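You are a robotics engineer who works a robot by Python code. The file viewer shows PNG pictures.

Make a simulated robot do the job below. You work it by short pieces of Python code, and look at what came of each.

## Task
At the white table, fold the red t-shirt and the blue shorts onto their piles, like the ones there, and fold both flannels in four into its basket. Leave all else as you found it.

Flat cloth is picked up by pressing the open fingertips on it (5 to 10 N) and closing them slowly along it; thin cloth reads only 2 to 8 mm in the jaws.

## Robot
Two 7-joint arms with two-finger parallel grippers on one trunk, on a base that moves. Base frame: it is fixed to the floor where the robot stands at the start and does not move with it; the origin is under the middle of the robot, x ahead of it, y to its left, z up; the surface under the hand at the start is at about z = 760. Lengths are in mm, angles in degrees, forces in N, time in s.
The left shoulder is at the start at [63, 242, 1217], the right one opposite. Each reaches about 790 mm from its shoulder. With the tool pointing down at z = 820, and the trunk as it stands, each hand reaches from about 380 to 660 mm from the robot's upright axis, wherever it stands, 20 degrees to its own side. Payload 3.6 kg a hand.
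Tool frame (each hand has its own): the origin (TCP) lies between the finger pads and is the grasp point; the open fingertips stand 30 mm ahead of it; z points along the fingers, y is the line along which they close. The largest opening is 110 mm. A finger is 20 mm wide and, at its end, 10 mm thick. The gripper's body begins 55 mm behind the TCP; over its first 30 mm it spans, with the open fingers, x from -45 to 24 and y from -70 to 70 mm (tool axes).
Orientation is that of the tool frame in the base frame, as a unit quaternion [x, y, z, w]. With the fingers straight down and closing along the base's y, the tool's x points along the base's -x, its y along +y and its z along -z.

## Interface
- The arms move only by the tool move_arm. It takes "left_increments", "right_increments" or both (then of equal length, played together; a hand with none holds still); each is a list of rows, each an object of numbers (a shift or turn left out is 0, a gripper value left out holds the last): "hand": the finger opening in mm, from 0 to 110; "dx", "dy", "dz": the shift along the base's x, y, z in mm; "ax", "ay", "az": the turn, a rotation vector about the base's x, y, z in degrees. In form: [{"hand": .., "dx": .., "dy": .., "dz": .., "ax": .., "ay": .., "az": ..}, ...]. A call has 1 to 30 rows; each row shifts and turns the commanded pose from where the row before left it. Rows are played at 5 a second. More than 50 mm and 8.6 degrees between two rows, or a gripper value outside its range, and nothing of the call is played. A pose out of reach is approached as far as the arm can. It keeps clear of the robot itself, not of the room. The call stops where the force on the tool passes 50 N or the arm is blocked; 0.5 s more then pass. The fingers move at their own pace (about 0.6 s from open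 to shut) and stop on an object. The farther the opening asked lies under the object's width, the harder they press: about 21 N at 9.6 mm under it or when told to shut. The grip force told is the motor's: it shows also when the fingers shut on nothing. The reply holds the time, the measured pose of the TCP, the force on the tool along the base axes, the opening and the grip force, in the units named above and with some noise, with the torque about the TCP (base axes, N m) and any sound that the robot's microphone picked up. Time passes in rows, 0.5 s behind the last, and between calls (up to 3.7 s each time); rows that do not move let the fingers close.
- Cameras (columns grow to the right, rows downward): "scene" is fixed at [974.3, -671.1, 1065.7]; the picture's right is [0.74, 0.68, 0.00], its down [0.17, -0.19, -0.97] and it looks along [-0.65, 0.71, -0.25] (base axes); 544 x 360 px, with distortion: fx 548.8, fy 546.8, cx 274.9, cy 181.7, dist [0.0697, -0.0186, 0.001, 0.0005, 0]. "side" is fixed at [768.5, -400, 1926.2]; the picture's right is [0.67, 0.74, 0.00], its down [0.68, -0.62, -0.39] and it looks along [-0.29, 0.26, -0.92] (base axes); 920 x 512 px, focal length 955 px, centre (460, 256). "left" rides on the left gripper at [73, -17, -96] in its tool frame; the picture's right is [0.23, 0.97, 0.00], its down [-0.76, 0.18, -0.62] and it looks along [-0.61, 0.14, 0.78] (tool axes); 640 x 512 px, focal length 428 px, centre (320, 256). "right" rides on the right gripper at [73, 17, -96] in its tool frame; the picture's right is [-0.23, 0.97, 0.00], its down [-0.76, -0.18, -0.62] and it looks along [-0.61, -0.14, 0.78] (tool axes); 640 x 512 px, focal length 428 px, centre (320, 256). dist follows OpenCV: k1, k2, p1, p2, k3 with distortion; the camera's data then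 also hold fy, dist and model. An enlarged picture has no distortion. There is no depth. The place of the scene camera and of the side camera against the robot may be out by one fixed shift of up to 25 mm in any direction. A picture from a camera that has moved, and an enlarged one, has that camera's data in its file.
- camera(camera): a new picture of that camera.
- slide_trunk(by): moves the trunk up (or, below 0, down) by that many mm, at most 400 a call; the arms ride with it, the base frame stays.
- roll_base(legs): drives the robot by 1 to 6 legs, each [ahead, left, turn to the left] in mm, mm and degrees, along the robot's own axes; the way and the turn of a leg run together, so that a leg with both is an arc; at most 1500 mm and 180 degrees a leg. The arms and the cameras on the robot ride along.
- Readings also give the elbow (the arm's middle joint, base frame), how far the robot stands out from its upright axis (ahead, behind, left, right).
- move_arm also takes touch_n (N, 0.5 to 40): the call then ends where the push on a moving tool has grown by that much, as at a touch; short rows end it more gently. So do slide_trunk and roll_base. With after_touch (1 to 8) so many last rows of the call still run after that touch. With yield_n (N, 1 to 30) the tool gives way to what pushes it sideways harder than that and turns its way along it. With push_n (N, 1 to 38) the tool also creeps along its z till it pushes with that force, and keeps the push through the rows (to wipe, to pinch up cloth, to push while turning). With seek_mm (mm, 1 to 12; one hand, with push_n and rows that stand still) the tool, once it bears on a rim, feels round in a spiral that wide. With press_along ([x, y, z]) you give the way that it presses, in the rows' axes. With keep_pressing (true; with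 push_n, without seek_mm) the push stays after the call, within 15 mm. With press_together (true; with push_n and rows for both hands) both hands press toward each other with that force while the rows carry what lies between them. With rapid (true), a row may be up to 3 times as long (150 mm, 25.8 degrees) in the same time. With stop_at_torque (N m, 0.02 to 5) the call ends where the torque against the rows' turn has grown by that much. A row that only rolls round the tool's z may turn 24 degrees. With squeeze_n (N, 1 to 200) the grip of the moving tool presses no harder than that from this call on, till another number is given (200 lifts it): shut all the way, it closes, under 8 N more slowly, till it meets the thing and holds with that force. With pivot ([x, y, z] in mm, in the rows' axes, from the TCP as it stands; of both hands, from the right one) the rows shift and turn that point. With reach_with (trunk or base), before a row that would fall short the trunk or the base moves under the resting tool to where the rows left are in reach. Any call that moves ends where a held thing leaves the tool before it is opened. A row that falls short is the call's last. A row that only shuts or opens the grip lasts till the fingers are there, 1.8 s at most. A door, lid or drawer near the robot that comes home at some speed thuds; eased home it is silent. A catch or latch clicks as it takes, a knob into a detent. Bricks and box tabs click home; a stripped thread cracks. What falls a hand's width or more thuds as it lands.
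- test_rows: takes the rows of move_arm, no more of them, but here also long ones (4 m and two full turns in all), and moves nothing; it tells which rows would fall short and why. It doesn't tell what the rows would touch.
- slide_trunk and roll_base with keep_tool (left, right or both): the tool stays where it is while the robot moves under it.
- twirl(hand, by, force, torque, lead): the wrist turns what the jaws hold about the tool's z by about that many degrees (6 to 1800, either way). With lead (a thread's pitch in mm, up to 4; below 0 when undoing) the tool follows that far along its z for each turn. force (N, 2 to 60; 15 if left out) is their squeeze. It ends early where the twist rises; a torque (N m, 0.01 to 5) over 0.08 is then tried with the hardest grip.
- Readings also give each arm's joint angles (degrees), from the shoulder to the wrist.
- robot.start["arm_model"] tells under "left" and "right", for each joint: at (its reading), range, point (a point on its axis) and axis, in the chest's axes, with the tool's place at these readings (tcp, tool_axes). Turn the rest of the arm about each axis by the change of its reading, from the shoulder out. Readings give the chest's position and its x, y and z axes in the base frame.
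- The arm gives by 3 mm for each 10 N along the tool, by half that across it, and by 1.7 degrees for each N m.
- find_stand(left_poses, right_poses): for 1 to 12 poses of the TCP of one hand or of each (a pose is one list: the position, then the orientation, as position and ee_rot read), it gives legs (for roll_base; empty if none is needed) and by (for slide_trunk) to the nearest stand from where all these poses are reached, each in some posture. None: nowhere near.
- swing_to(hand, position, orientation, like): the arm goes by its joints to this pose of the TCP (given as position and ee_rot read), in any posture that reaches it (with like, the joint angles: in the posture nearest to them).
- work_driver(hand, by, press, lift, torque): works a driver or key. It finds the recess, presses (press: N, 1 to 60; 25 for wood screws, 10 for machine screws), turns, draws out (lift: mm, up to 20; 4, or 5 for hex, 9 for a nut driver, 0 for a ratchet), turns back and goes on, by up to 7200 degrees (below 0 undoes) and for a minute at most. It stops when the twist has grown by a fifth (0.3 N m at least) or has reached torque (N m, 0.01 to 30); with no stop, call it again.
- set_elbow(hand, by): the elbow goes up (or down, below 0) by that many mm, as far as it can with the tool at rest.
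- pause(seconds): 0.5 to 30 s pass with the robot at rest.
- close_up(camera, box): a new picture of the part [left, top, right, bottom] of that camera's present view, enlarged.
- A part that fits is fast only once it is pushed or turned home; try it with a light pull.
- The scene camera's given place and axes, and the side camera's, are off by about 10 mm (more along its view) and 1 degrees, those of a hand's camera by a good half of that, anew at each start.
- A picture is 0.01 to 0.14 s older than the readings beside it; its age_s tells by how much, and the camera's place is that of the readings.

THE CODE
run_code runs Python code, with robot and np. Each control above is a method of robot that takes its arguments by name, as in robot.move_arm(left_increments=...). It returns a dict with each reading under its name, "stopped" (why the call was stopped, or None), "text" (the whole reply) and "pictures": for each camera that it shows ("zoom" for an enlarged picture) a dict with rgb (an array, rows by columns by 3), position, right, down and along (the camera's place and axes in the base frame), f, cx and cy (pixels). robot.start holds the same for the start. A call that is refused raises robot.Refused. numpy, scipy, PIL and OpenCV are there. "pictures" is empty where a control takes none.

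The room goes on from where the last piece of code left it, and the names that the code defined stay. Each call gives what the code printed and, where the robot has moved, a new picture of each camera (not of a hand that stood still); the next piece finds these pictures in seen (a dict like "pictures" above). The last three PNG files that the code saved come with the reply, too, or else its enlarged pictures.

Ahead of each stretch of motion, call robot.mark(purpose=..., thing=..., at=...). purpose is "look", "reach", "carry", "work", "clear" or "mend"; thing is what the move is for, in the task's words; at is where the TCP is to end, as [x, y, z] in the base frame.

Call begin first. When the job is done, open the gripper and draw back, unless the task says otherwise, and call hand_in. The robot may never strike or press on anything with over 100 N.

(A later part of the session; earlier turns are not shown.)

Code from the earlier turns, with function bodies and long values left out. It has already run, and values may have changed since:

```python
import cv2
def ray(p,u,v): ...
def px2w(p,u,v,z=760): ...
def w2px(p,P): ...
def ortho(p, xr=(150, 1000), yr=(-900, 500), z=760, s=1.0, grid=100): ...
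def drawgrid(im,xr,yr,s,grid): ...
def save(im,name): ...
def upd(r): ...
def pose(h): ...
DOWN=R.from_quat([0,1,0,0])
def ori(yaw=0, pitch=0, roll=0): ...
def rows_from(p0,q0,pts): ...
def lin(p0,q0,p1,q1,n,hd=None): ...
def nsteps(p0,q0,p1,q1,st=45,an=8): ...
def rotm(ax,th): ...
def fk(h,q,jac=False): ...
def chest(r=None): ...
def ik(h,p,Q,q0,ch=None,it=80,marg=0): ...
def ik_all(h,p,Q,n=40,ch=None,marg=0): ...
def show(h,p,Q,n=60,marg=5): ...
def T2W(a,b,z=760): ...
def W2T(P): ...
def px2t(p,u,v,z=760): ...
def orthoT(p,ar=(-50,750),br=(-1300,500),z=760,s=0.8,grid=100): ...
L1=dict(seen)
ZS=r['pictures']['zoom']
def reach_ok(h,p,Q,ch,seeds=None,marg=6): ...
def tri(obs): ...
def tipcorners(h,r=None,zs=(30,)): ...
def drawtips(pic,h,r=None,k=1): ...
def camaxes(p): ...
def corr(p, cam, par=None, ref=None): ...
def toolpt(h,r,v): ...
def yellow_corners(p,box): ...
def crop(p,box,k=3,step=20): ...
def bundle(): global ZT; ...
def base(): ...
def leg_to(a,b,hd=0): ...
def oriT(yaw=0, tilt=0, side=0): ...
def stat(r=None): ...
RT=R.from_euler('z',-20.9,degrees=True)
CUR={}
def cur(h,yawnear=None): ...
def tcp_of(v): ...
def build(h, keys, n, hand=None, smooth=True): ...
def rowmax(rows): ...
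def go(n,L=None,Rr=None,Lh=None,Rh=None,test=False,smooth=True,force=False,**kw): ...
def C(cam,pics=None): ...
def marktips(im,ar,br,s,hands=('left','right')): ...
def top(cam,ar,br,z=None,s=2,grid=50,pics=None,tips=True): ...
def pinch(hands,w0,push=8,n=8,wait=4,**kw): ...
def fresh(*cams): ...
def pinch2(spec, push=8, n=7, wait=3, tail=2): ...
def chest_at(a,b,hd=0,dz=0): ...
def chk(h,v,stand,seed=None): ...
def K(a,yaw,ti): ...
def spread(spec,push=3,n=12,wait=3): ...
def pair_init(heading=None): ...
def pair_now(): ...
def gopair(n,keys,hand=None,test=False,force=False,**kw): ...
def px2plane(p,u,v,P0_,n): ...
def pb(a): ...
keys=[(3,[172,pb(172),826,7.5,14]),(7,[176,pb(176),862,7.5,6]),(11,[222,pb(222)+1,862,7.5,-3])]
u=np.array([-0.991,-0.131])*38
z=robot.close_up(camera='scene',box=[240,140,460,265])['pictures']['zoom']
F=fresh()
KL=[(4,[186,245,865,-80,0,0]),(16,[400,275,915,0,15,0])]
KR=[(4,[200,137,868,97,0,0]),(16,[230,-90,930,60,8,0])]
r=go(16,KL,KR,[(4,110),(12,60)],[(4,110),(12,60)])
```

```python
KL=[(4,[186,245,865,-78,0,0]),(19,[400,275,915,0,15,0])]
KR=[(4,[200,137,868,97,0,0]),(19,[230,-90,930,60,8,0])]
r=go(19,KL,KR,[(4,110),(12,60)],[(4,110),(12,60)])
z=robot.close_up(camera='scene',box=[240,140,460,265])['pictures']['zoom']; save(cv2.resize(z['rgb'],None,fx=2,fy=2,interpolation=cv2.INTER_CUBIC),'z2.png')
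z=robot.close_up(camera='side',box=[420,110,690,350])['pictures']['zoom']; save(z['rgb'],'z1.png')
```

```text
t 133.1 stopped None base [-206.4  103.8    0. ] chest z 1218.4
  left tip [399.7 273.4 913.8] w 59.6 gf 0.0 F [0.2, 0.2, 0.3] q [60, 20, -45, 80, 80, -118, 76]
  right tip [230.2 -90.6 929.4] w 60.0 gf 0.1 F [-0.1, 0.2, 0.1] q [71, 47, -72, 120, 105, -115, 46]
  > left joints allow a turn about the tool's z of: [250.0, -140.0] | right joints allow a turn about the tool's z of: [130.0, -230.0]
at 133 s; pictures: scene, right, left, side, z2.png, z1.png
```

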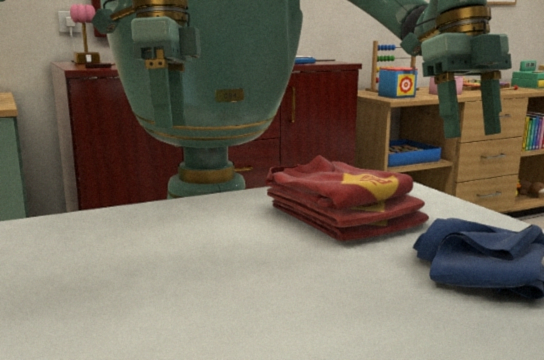

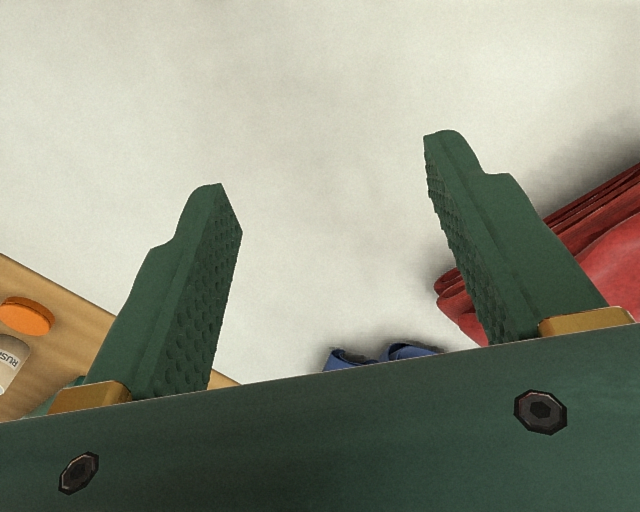

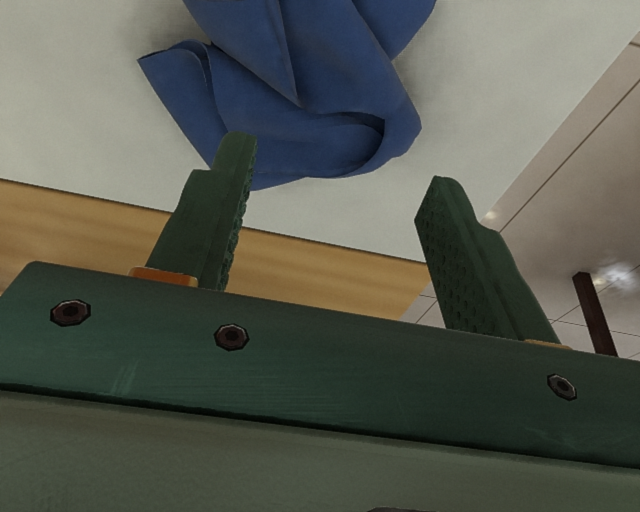

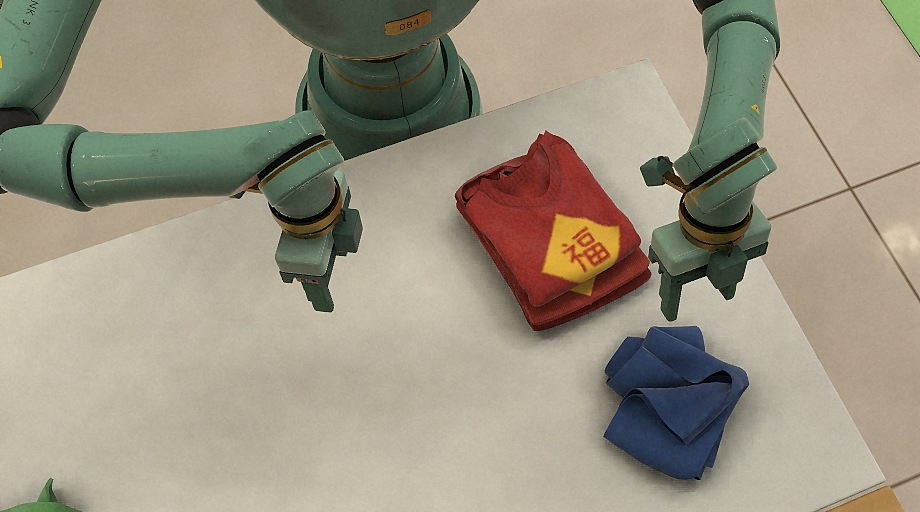

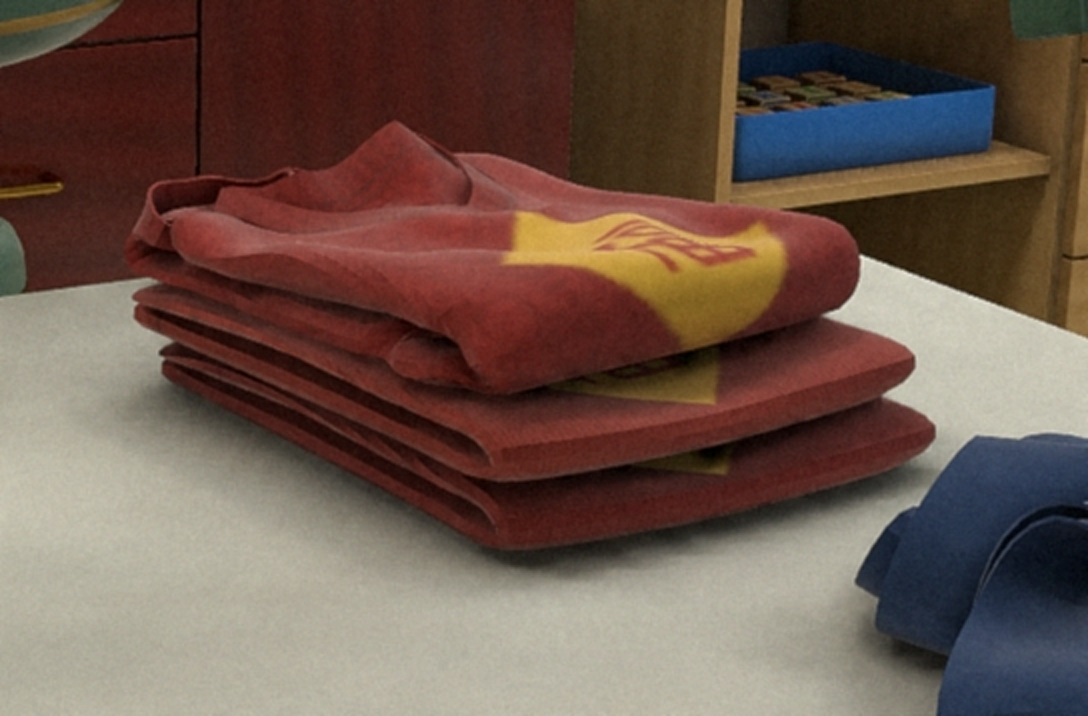

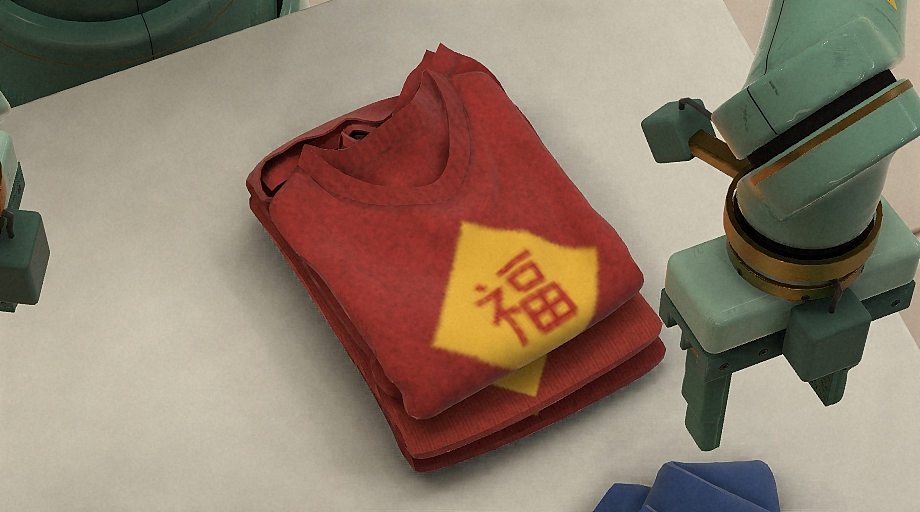

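```python
Zs=corr(z,'side'); Zsc=corr(robot.close_up(camera='scene',box=[240,140,460,265])['pictures']['zoom'],'scene')
for nm,a_,b_ in [('collar L',(199,61),(432,70)),('hem L',(199,61),(441,43)),('collar R',(111,94),(303,147)),('hem R',(78,93),(262,165)),('dia top',(258,106),(464,222)),('dia l',(252,131),(432,343)),('dia r',(381,111),(597,248))]:
    X,res=tri([(Zsc,a_),(Zs,b_)]); print(nm,W2T(X),res)
save(orthoT(Zs,(60,360),(60,340),815,2.5,50),'z1.png')
zl=robot.close_up(camera='left',box=[120,0,440,200])['pictures']['zoom']; save(zl['rgb'][::-1,::-1].copy(),'z2.png')
zh=robot.close_up(camera='side',box=[590,315,765,490])['pictures']['zoom']; save(orthoT(corr(zh,'side'),(340,600),(120,390),790,3.5,50),'z3.png')
```

```text
collar L [109.  215.  835.6] [4.1 4.1]
hem L [ 90.6 227.7 830.6] [5.6 5.6]
collar R [125.8 130.5 823.9] [0.4 0.4]
hem R [130.4 102.8 828.6] [0.6 0.6]
dia top [206.7 198.1 827.2] [0.4 0.4]
dia l [272.2 150.2 832.5] [0.5 0.5]
dia r [250.2 263.5 827. ] [0.1 0.1]
at 133 s; pictures: z1.png, z2.png, z3.png
```

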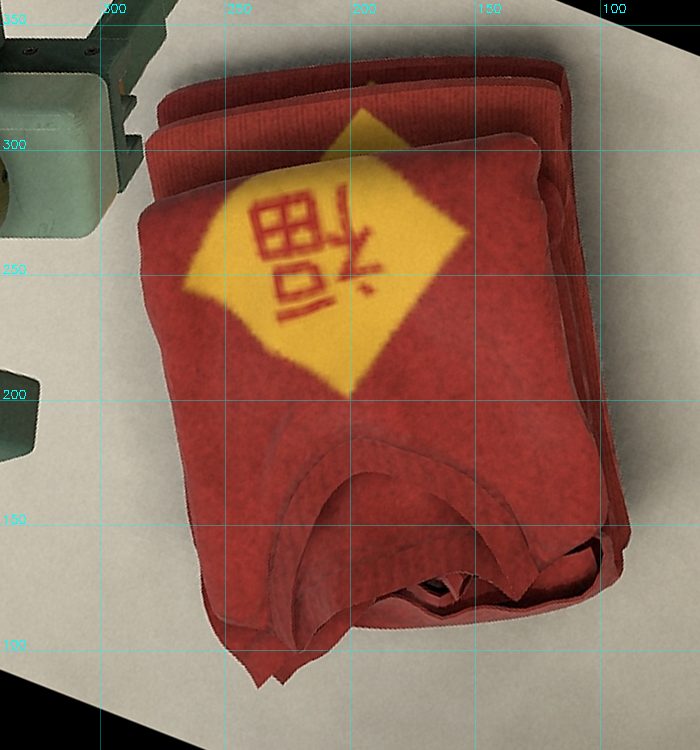

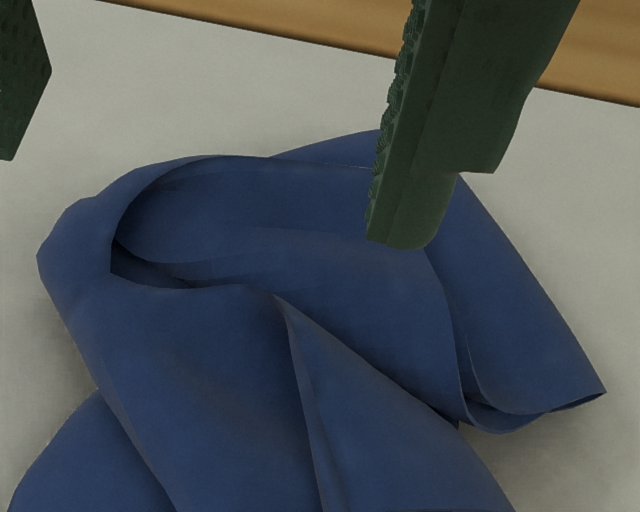

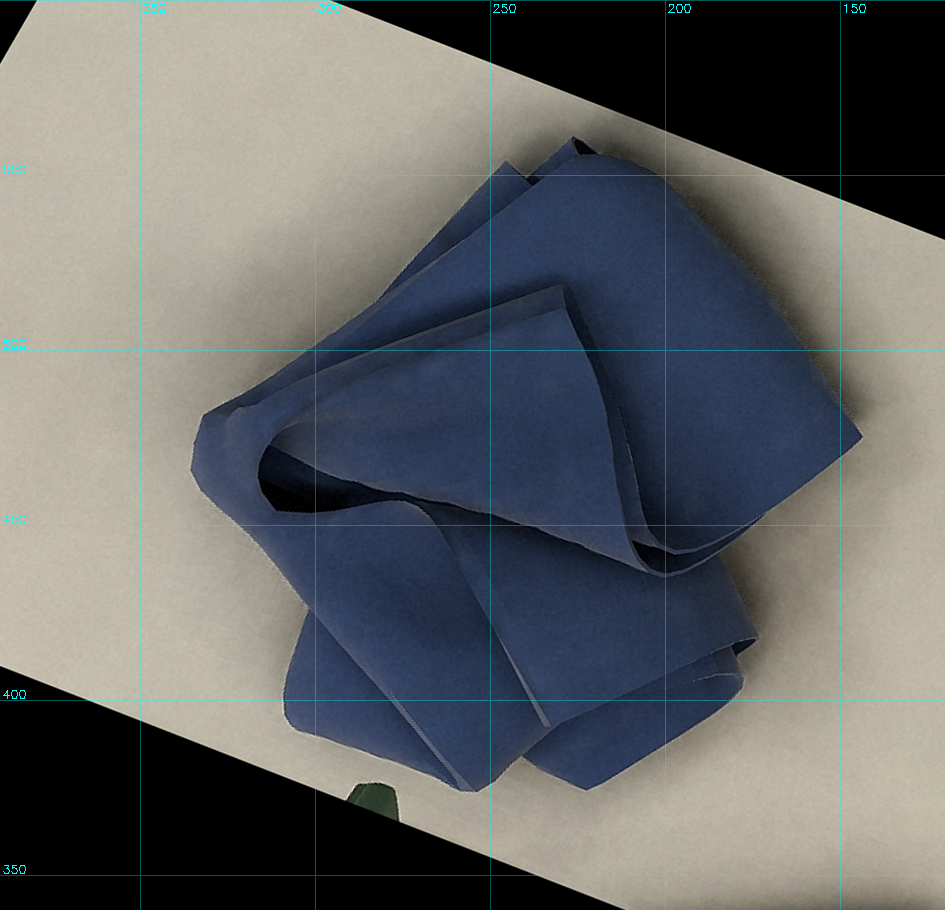

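```python
ZSc=corr(ZS,'right',ref=L1['right'])
save(orthoT(ZSc,(10,300),(-800,-500),778,3,50),'z1.png')
Zh=corr(zh,'side'); Zsc=corr(robot.close_up(camera='scene',box=[404,210,544,303])['pictures']['zoom'],'scene')
save(np.vstack([cv2.resize(Zh['rgb'],(1088,606)),cv2.resize(Zsc['rgb'],(1088,716))]),'z2.png')
Sc=C('side'); Lc_=C('left')
for nm,a_,b_ in [('corner1',(604,436),(137,60)),('corner2',(646,347),(299,106))]:
    pass
print(W2T(tri([(Sc,(603.5,436)),(Lc_,(137,60))])[0]), tri([(Sc,(603.5,436)),(Lc_,(137,60))])[1])
X,res=tri([(Sc,(686,443)),(C('scene'),(510,258))]); print(W2T(X),res)
X,res=tri([(Sc,(643,346)),(C('scene'),(439,219))]); print(W2T(X),res)
```

```text
[471.3 150.3 765.6] [0.5 0.5]
[516.7 228.1 794.8] [1.3 1.3]
[394.9 230.4 803.5] [0.6 0.6]
at 133 s; pictures: z1.png, z2.png
```

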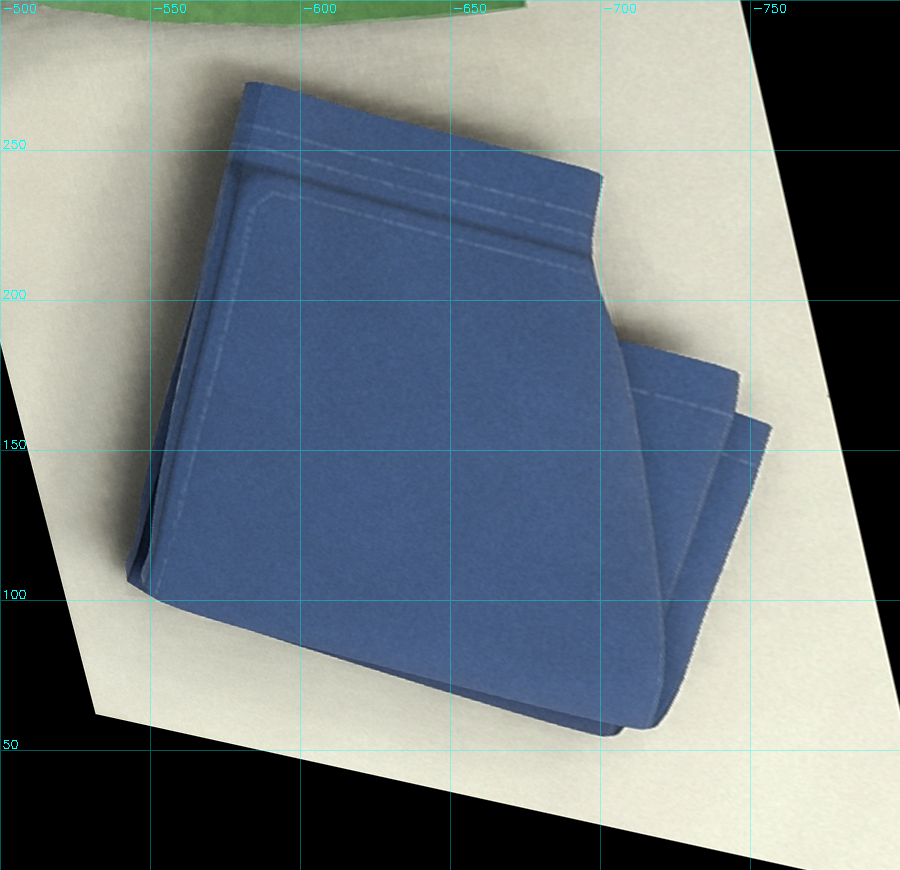

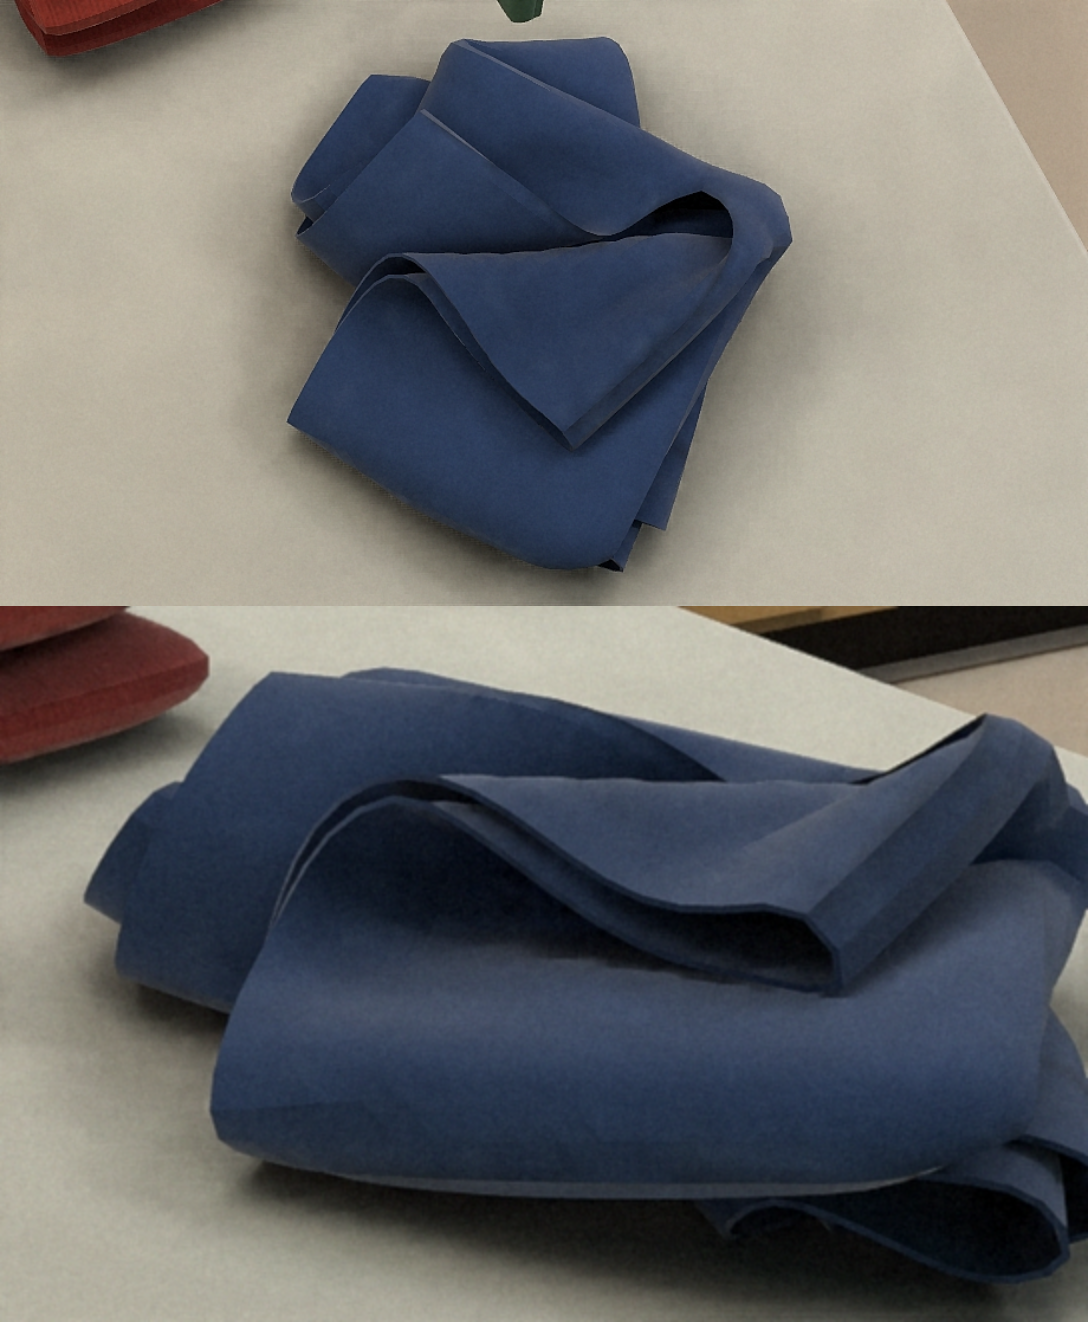

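```python
robot.mark(purpose='reach',thing='blue shorts',at=T2W(385,215,825).tolist())
r=go(14,[(14,[368,208,835,-69,32,0])],None,[(1,56),(8,40)])
F=fresh('left'); zl=robot.close_up(camera='left',box=[160,0,560,320])['pictures']['zoom']; save(cv2.resize(zl['rgb'],None,fx=1.6,fy=1.6,interpolation=cv2.INTER_CUBIC),'z1.png')
```

```text
t 136.4 stopped None base [-206.4  103.8    0.1] chest z 1218.4
  left tip [368.3 207.6 835.8] w 39.6 gf 0.1 F [0.2, 0.0, 0.2] q [53, 23, -65, 92, 50, -93, 19]
  right tip [230.1 -90.4 929.5] w 60.0 gf 0.0 F [0.0, 0.2, 0.0] q [71, 47, -72, 120, 105, -115, 46]
  > left joints allow a turn about the tool's z of: [230.0, -180.0]
at 136 s; pictures: scene, left, side, z1.png
```

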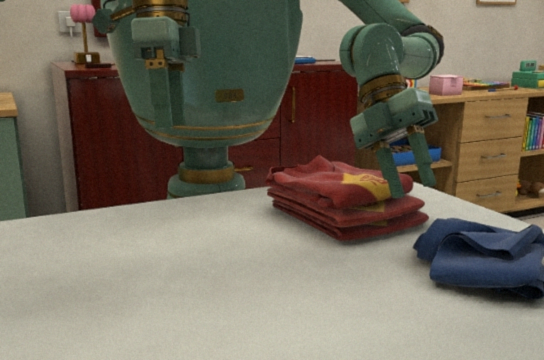

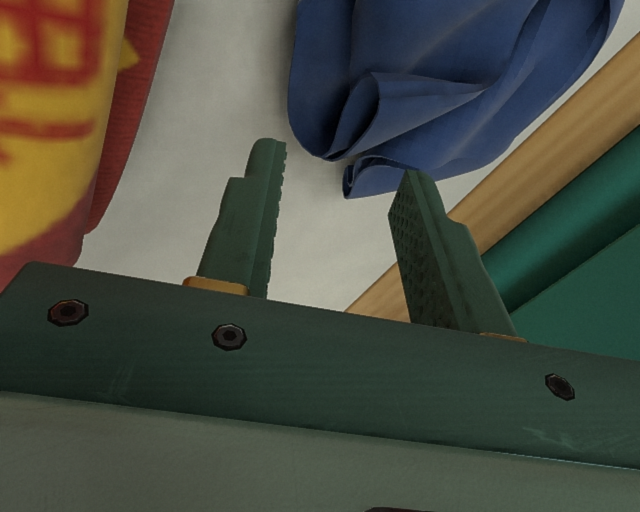

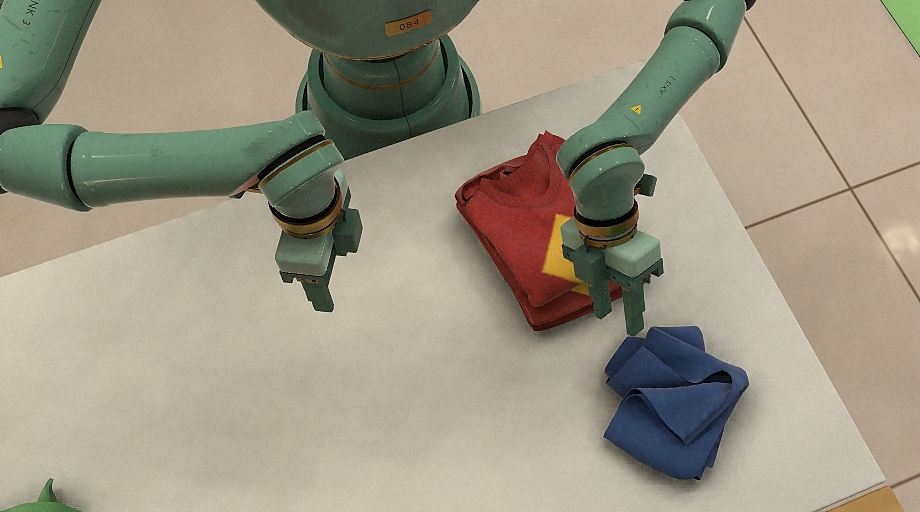

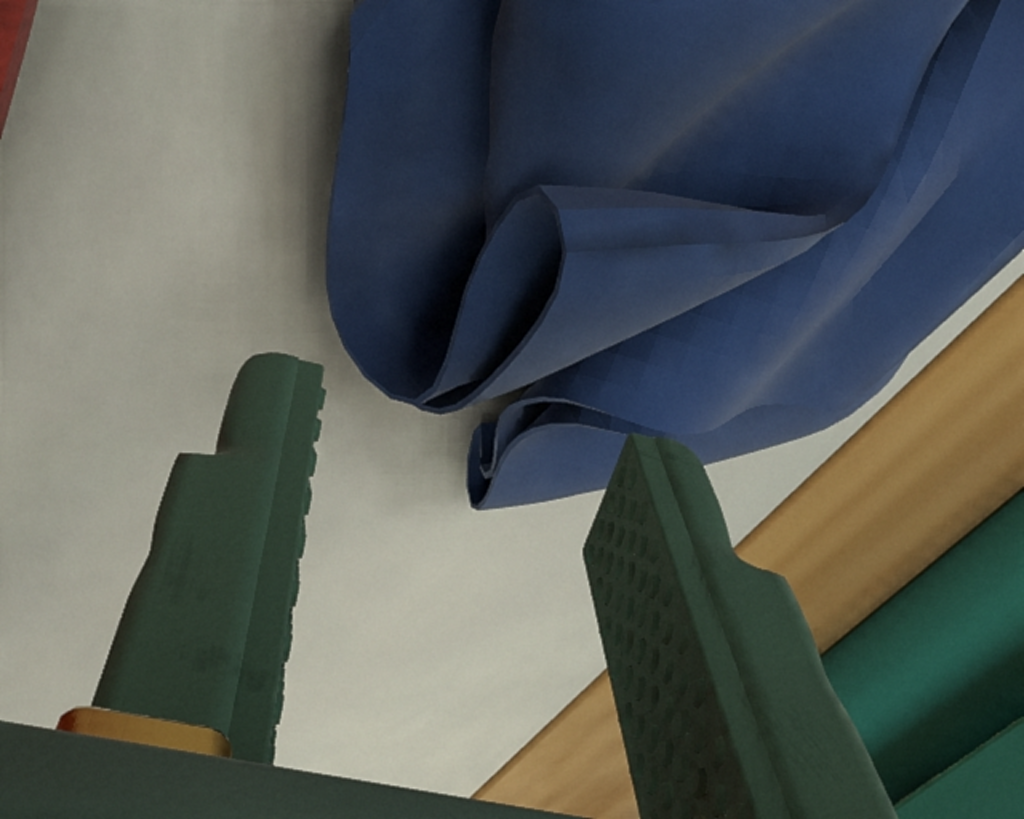

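```python
ZLc=corr(zl,'left',ref=F['left'])
zh=corr(robot.close_up(camera='side',box=[590,315,700,390])['pictures']['zoom'],'side')
zs=corr(robot.close_up(camera='scene',box=[404,205,504,272])['pictures']['zoom'],'scene')
def epi(src,uv,dst,zs_=(760,770,780,790,800,810,820)):
    return [(z_,w2px(dst,px2w(src,uv[0],uv[1],z_))) for z_ in zs_]
A=np.ascontiguousarray(zh['rgb']).copy(); B=cv2.resize(zs['rgb'],None,fx=1.7,fy=1.7,interpolation=cv2.INTER_CUBIC)
for i,uv in enumerate([(540,187),(563,250),(835,222),(440,412),(490,235),(640,170)]):
    col=[(255,0,0),(0,255,0),(255,255,0),(255,0,255),(0,255,255),(255,128,0)][i]
    for im,dst,k in ((A,zh,1),(B,zs,1.7)):
        for z_,p in epi(ZLc,np.array(uv)/1.6,dst):
            p=p*k; cv2.circle(im,(int(p[0]),int(p[1])),2 if z_!=800 else 4,col,-1)
    print(uv,[W2T(px2w(ZLc,uv[0]/1.6,uv[1]/1.6,z_)).round().tolist() for z_ in (770,780,790,800,810)])
save(A,'z1.png'); save(B,'z2.png')
```

```text
(540, 187) [[419.0, 228.0, 770.0], [409.0, 231.0, 780.0], [398.0, 233.0, 790.0], [388.0, 236.0, 800.0], [378.0, 238.0, 810.0]]
(563, 250) [[435.0, 220.0, 770.0], [424.0, 223.0, 780.0], [412.0, 226.0, 790.0], [401.0, 229.0, 800.0], [389.0, 232.0, 810.0]]
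(835, 222) [[504.0, 253.0, 770.0], [488.0, 254.0, 780.0], [472.0, 254.0, 790.0], [456.0, 255.0, 800.0], [440.0, 256.0, 810.0]]
(440, 412) [[435.0, 177.0, 770.0], [424.0, 183.0, 780.0], [412.0, 189.0, 790.0], [401.0, 195.0, 800.0], [389.0, 200.0, 810.0]]
(490, 235) [[416.0, 217.0, 770.0], [406.0, 220.0, 780.0], [395.0, 223.0, 790.0], [385.0, 226.0, 800.0], [375.0, 229.0, 810.0]]
(640, 170) [[439.0, 240.0, 770.0], [427.0, 242.0, 780.0], [415.0, 243.0, 790.0], [404.0, 245.0, 800.0], [392.0, 247.0, 810.0]]
at 136 s; pictures: z1.png, z2.png
```

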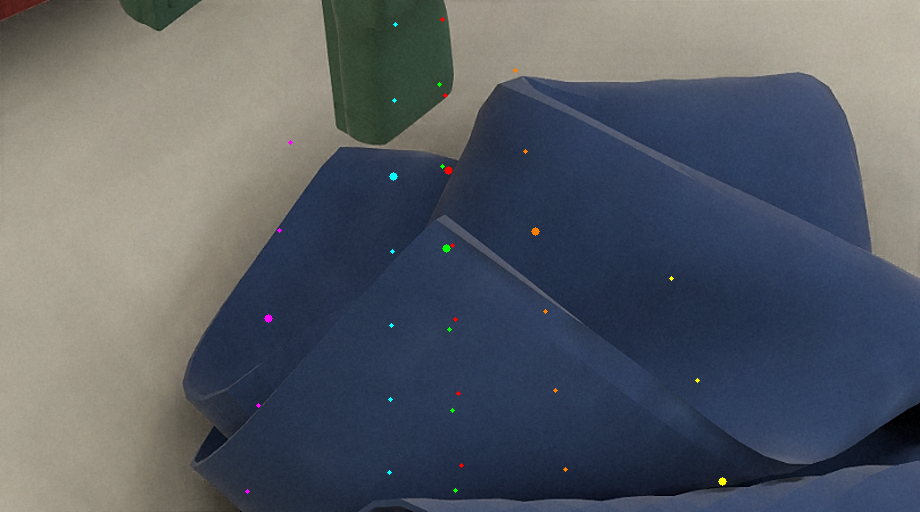

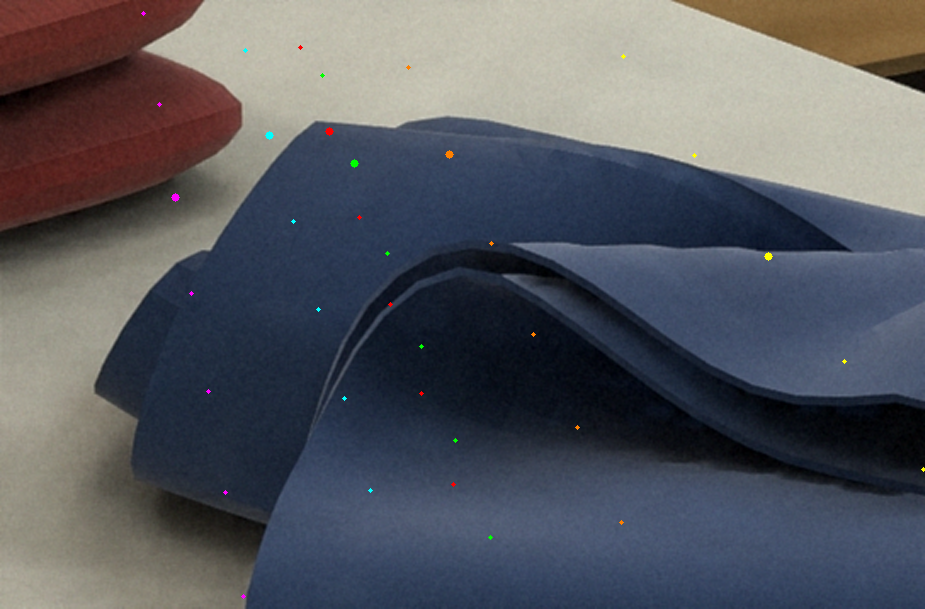

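```python
def par(yaw,pitch=0,roll=0):
    # (yaw, tilt, side) in table axes for a hand turned by yaw, then pitched and rolled in its own axes
    M=ori(yaw,pitch,roll)*DOWN.inv(); e=M.as_euler('YXZ',degrees=True)
    return [e[2]+360*np.round((yaw-e[2])/360),-e[0],e[1]]
o1=par(-150,-20,-12); print(o1)
zdir=np.array(RT.inv().apply(oriT(*o1).apply([0,0,1]))); print(zdir*10)
G1=np.array([415,224,787.])
r=go(14,[(14,list(G1-zdir*32)+o1)],None,[(1,40)])
F=fresh('left','side','scene'); zl=robot.close_up(camera='left',box=[160,0,560,320])['pictures']['zoom']; save(cv2.resize(zl['rgb'],None,fx=1.6,fy=1.6,interpolation=cv2.INTER_CUBIC),'z1.png')
print(w2px(C('left',F),T2W(396,230,804)),w2px(C('left',F),T2W(396,233,792)))
```

```text
[np.float64(-149.93120165511434), np.float64(11.426046087250556), np.float64(20.324086405091265)]
[ 1.9  3.5 -9.2]
t 139.9 stopped None base [-206.4  103.9    0.1] chest z 1218.4
  left tip [409.  212.9 815.9] w 39.6 gf 0.0 F [0.2, 0.8, 0.4] q [72, -3, -78, 38, 73, -101, -72]
  right tip [230.3 -90.5 929.4] w 60.0 gf 0.0 F [-0.3, -0.1, 0.0] q [71, 47, -72, 120, 105, -115, 46]
  > left joints allow a turn about the tool's z of: [100.0, -250.0]
[283.9 170.4] [284.5 161.9]
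at 140 s; pictures: scene, left, side, z1.png
```

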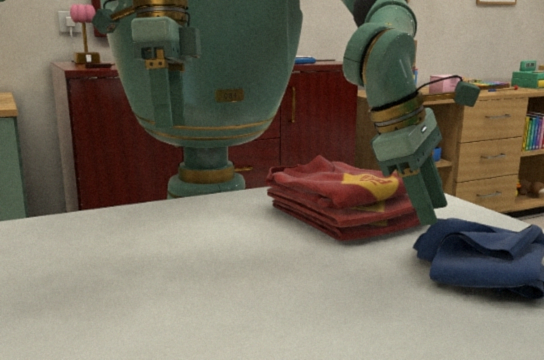

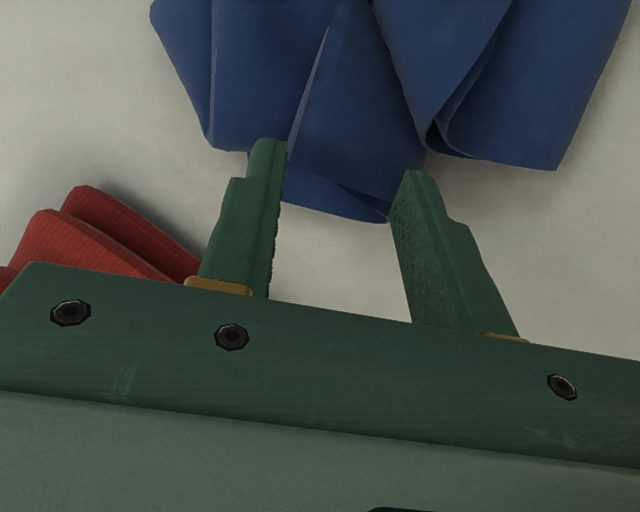

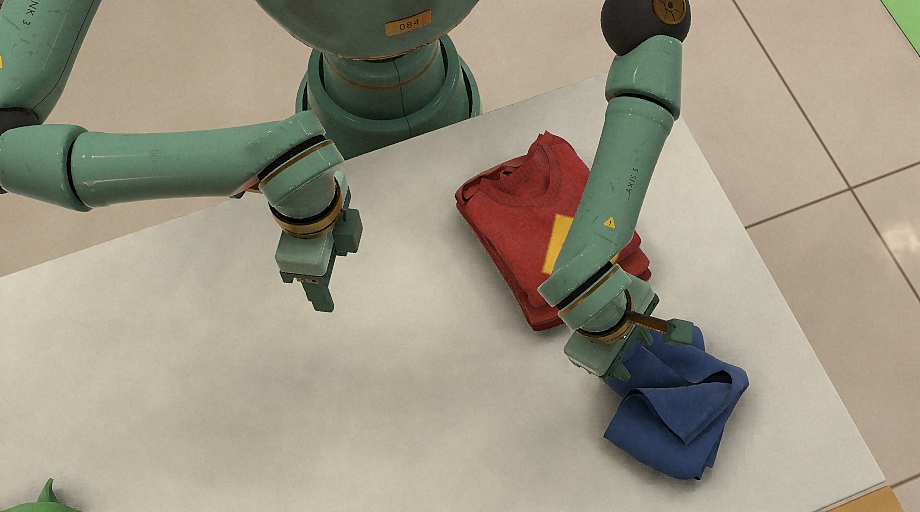

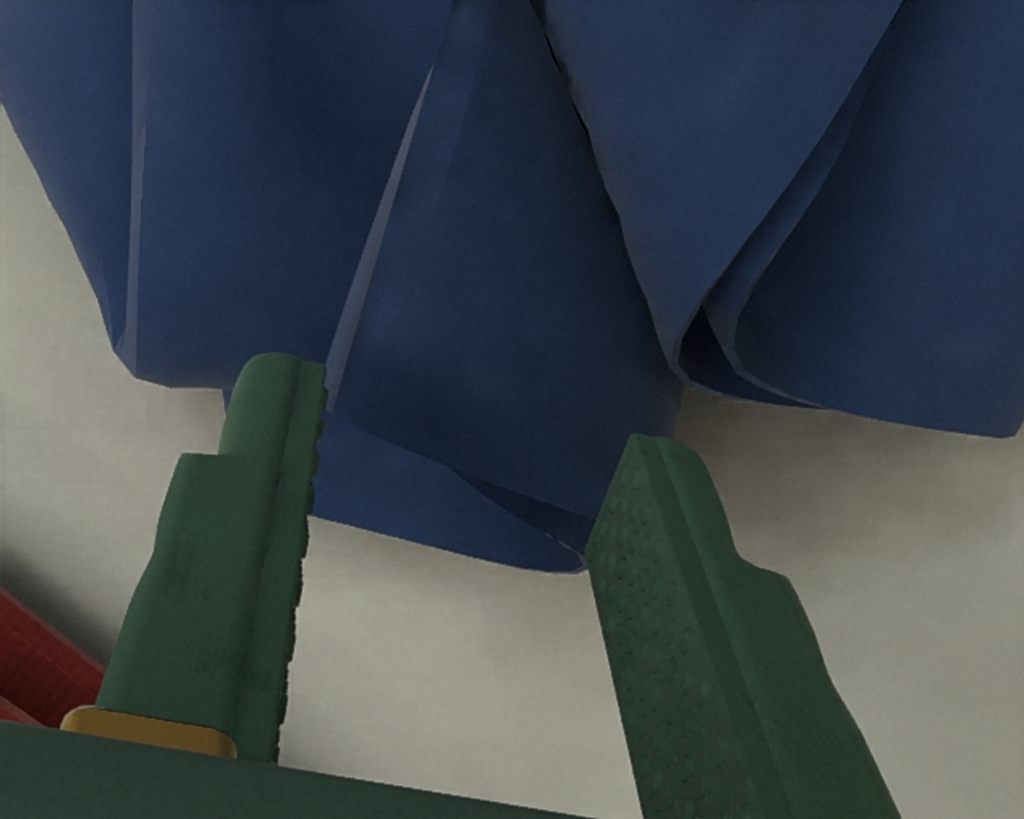

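```python
ydir=np.array(RT.inv().apply(oriT(*o1).apply([0,1,0]))); ydir*=np.sign(ydir[1]); print(ydir*10)
G1=np.array([415,225,786.])
r=go(11,[(4,list(G1)+o1),(5,list(G1)+o1),(10,list(G1+ydir*16)+o1),(11,list(G1+ydir*16)+o1)],None,[(5,40),(10,0)],smooth=False)
zl=robot.close_up(camera='left',box=[160,0,560,320])['pictures']['zoom']; save(cv2.resize(zl['rgb'],None,fx=1.6,fy=1.6,interpolation=cv2.INTER_CUBIC),'z1.png')
```

```text
[-5.5  8.1  2. ]
t 142.4 stopped None base [-206.4  103.8    0.1] chest z 1218.4
  left tip [405.7 238.5 789.4] w 3.2 gf 21.4 F [0.2, 0.3, 0.3] q [69, 0, -78, 38, 70, -98, -74]
  right tip [230.2 -90.6 929.4] w 60.0 gf 0.0 F [-0.3, -0.1, 0.1] q [71, 47, -72, 120, 105, -115, 46]
  > left joints allow a turn about the tool's z of: [100.0, -250.0]
at 142 s; pictures: scene, left, side, z1.png
```

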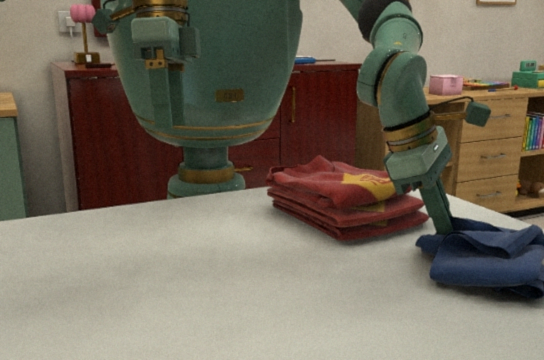

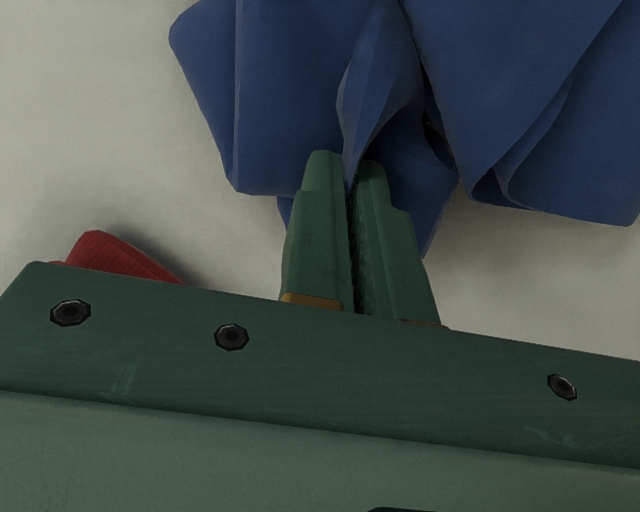

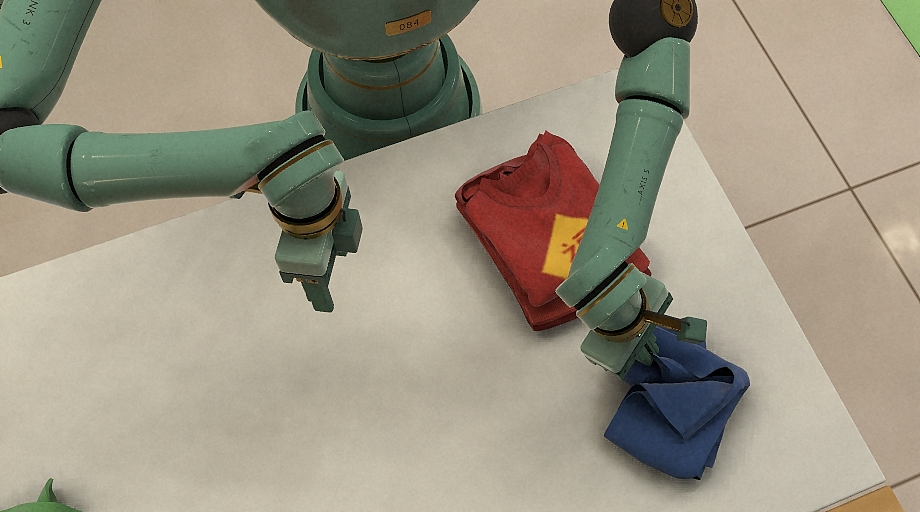

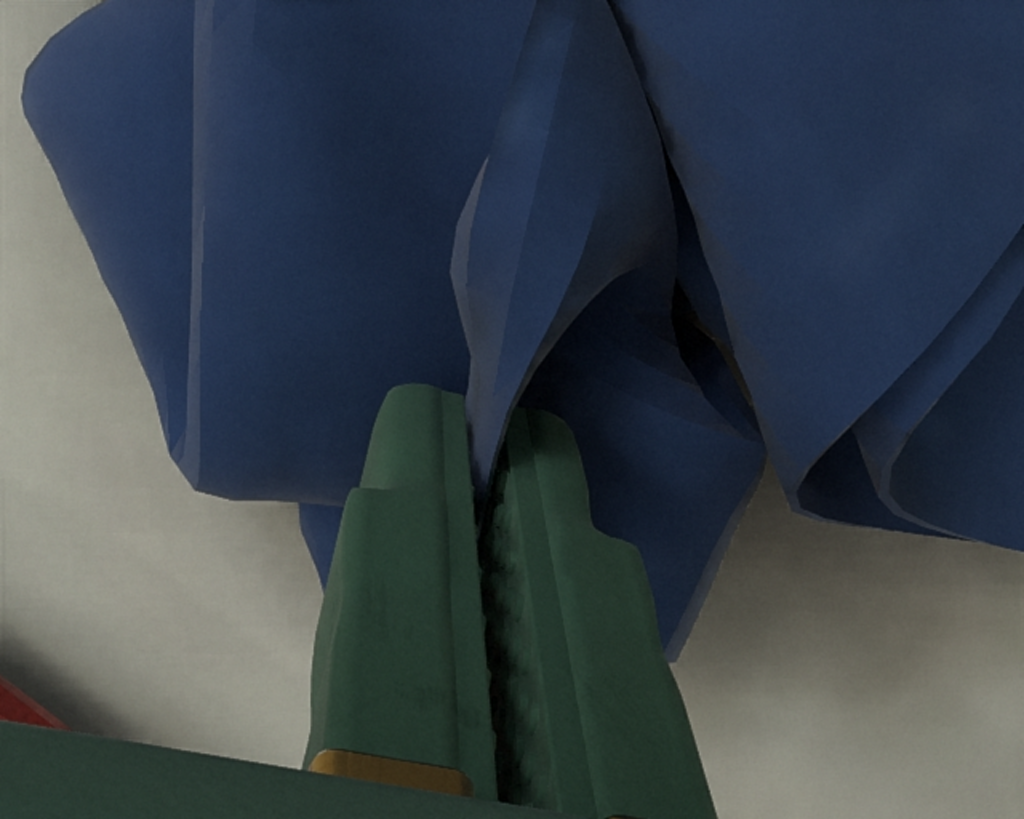

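```python
robot.mark(purpose='work',thing='blue shorts',at=T2W(420,200,1240).tolist())
KL=[(8,[425,235,920,-138,13,12]),(16,[435,220,1070,-115,16,-8]),(26,[430,190,1215,-90,20,-28])]
r=go(26,KL,None)
```

```text
t 148.1 stopped None base [-206.4  103.8    0.1] chest z 1218.7
  left tip [ 430.6  189.1 1214.7] w 3.2 gf 21.1 F [0.1, -1.0, -1.2] q [97, 18, -49, 64, 117, -114, -15]
  right tip [230.4 -90.5 929.3] w 60.0 gf 0.1 F [-0.4, -0.1, 0.1] q [70, 47, -72, 120, 105, -115, 46]
  > left joints allow a turn about the tool's z of: [170.0, -200.0]
at 148 s; pictures: scene, left, side
```

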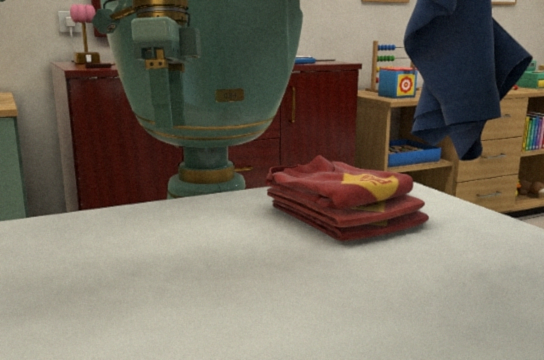

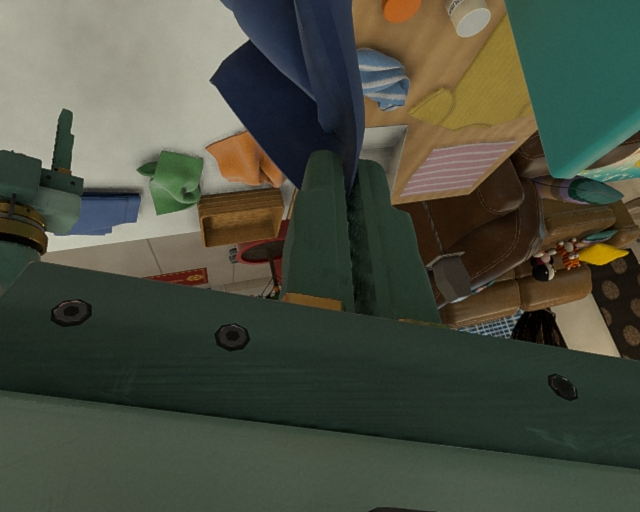

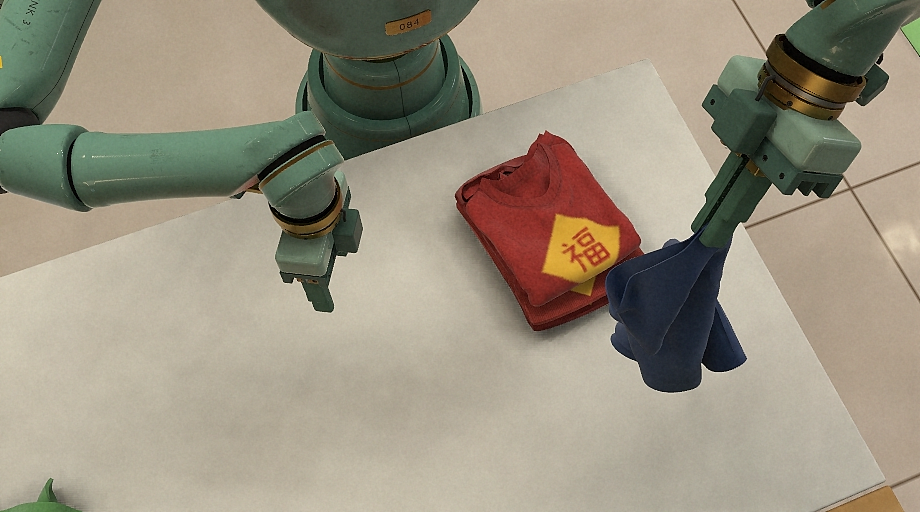

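```python
robot.mark(purpose='carry',thing='blue shorts',at=T2W(360,-60,1150).tolist())
upd(robot.roll_base(legs=[leg_to(-207,-170,0)])); stat()
r=go(12,[(12,[370,-70,1120,-90,18,-28])],[(12,[300,-300,980,85,8,35])])
z=robot.close_up(camera='scene',box=[100,0,440,290])['pictures']['zoom']; save(cv2.resize(z['rgb'],None,fx=2,fy=2,interpolation=cv2.INTER_CUBIC),'z2.png')
z=robot.close_up(camera='side',box=[300,280,560,512])['pictures']['zoom']; save(z['rgb'],'z1.png')
```

```text
t 151.0 stopped None base [-207.9 -164.5   -0.2] chest z 1218.7
  left tip [ 430.5  -81.  1214.7] w 3.2 gf 20.6 F [-0.3, -0.8, -0.9] q [97, 18, -49, 64, 117, -114, -15]
  right tip [ 229.6 -360.5  929.6] w 60.0 gf 0.1 F [-0.4, -0.1, 0.2] q [70, 47, -72, 120, 105, -115, 46]
t 154.6 stopped None base [-207.9 -164.5   -0.2] chest z 1218.7
  left tip [ 369.7  -69.7 1119.8] w 3.2 gf 21.5 F [0.1, -1.1, -1.0] q [82, 30, -50, 91, 114, -108, -7]
  right tip [ 300.2 -300.4  980. ] w 60.0 gf 0.0 F [-0.1, -0.3, 0.3] q [60, 44, -49, 102, 112, -91, -14]
  > left joints allow a turn about the tool's z of: [180.0, -190.0] | right joints allow a turn about the tool's z of: [200.0, -170.0]
at 155 s; pictures: scene, right, left, side, z2.png, z1.png
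```

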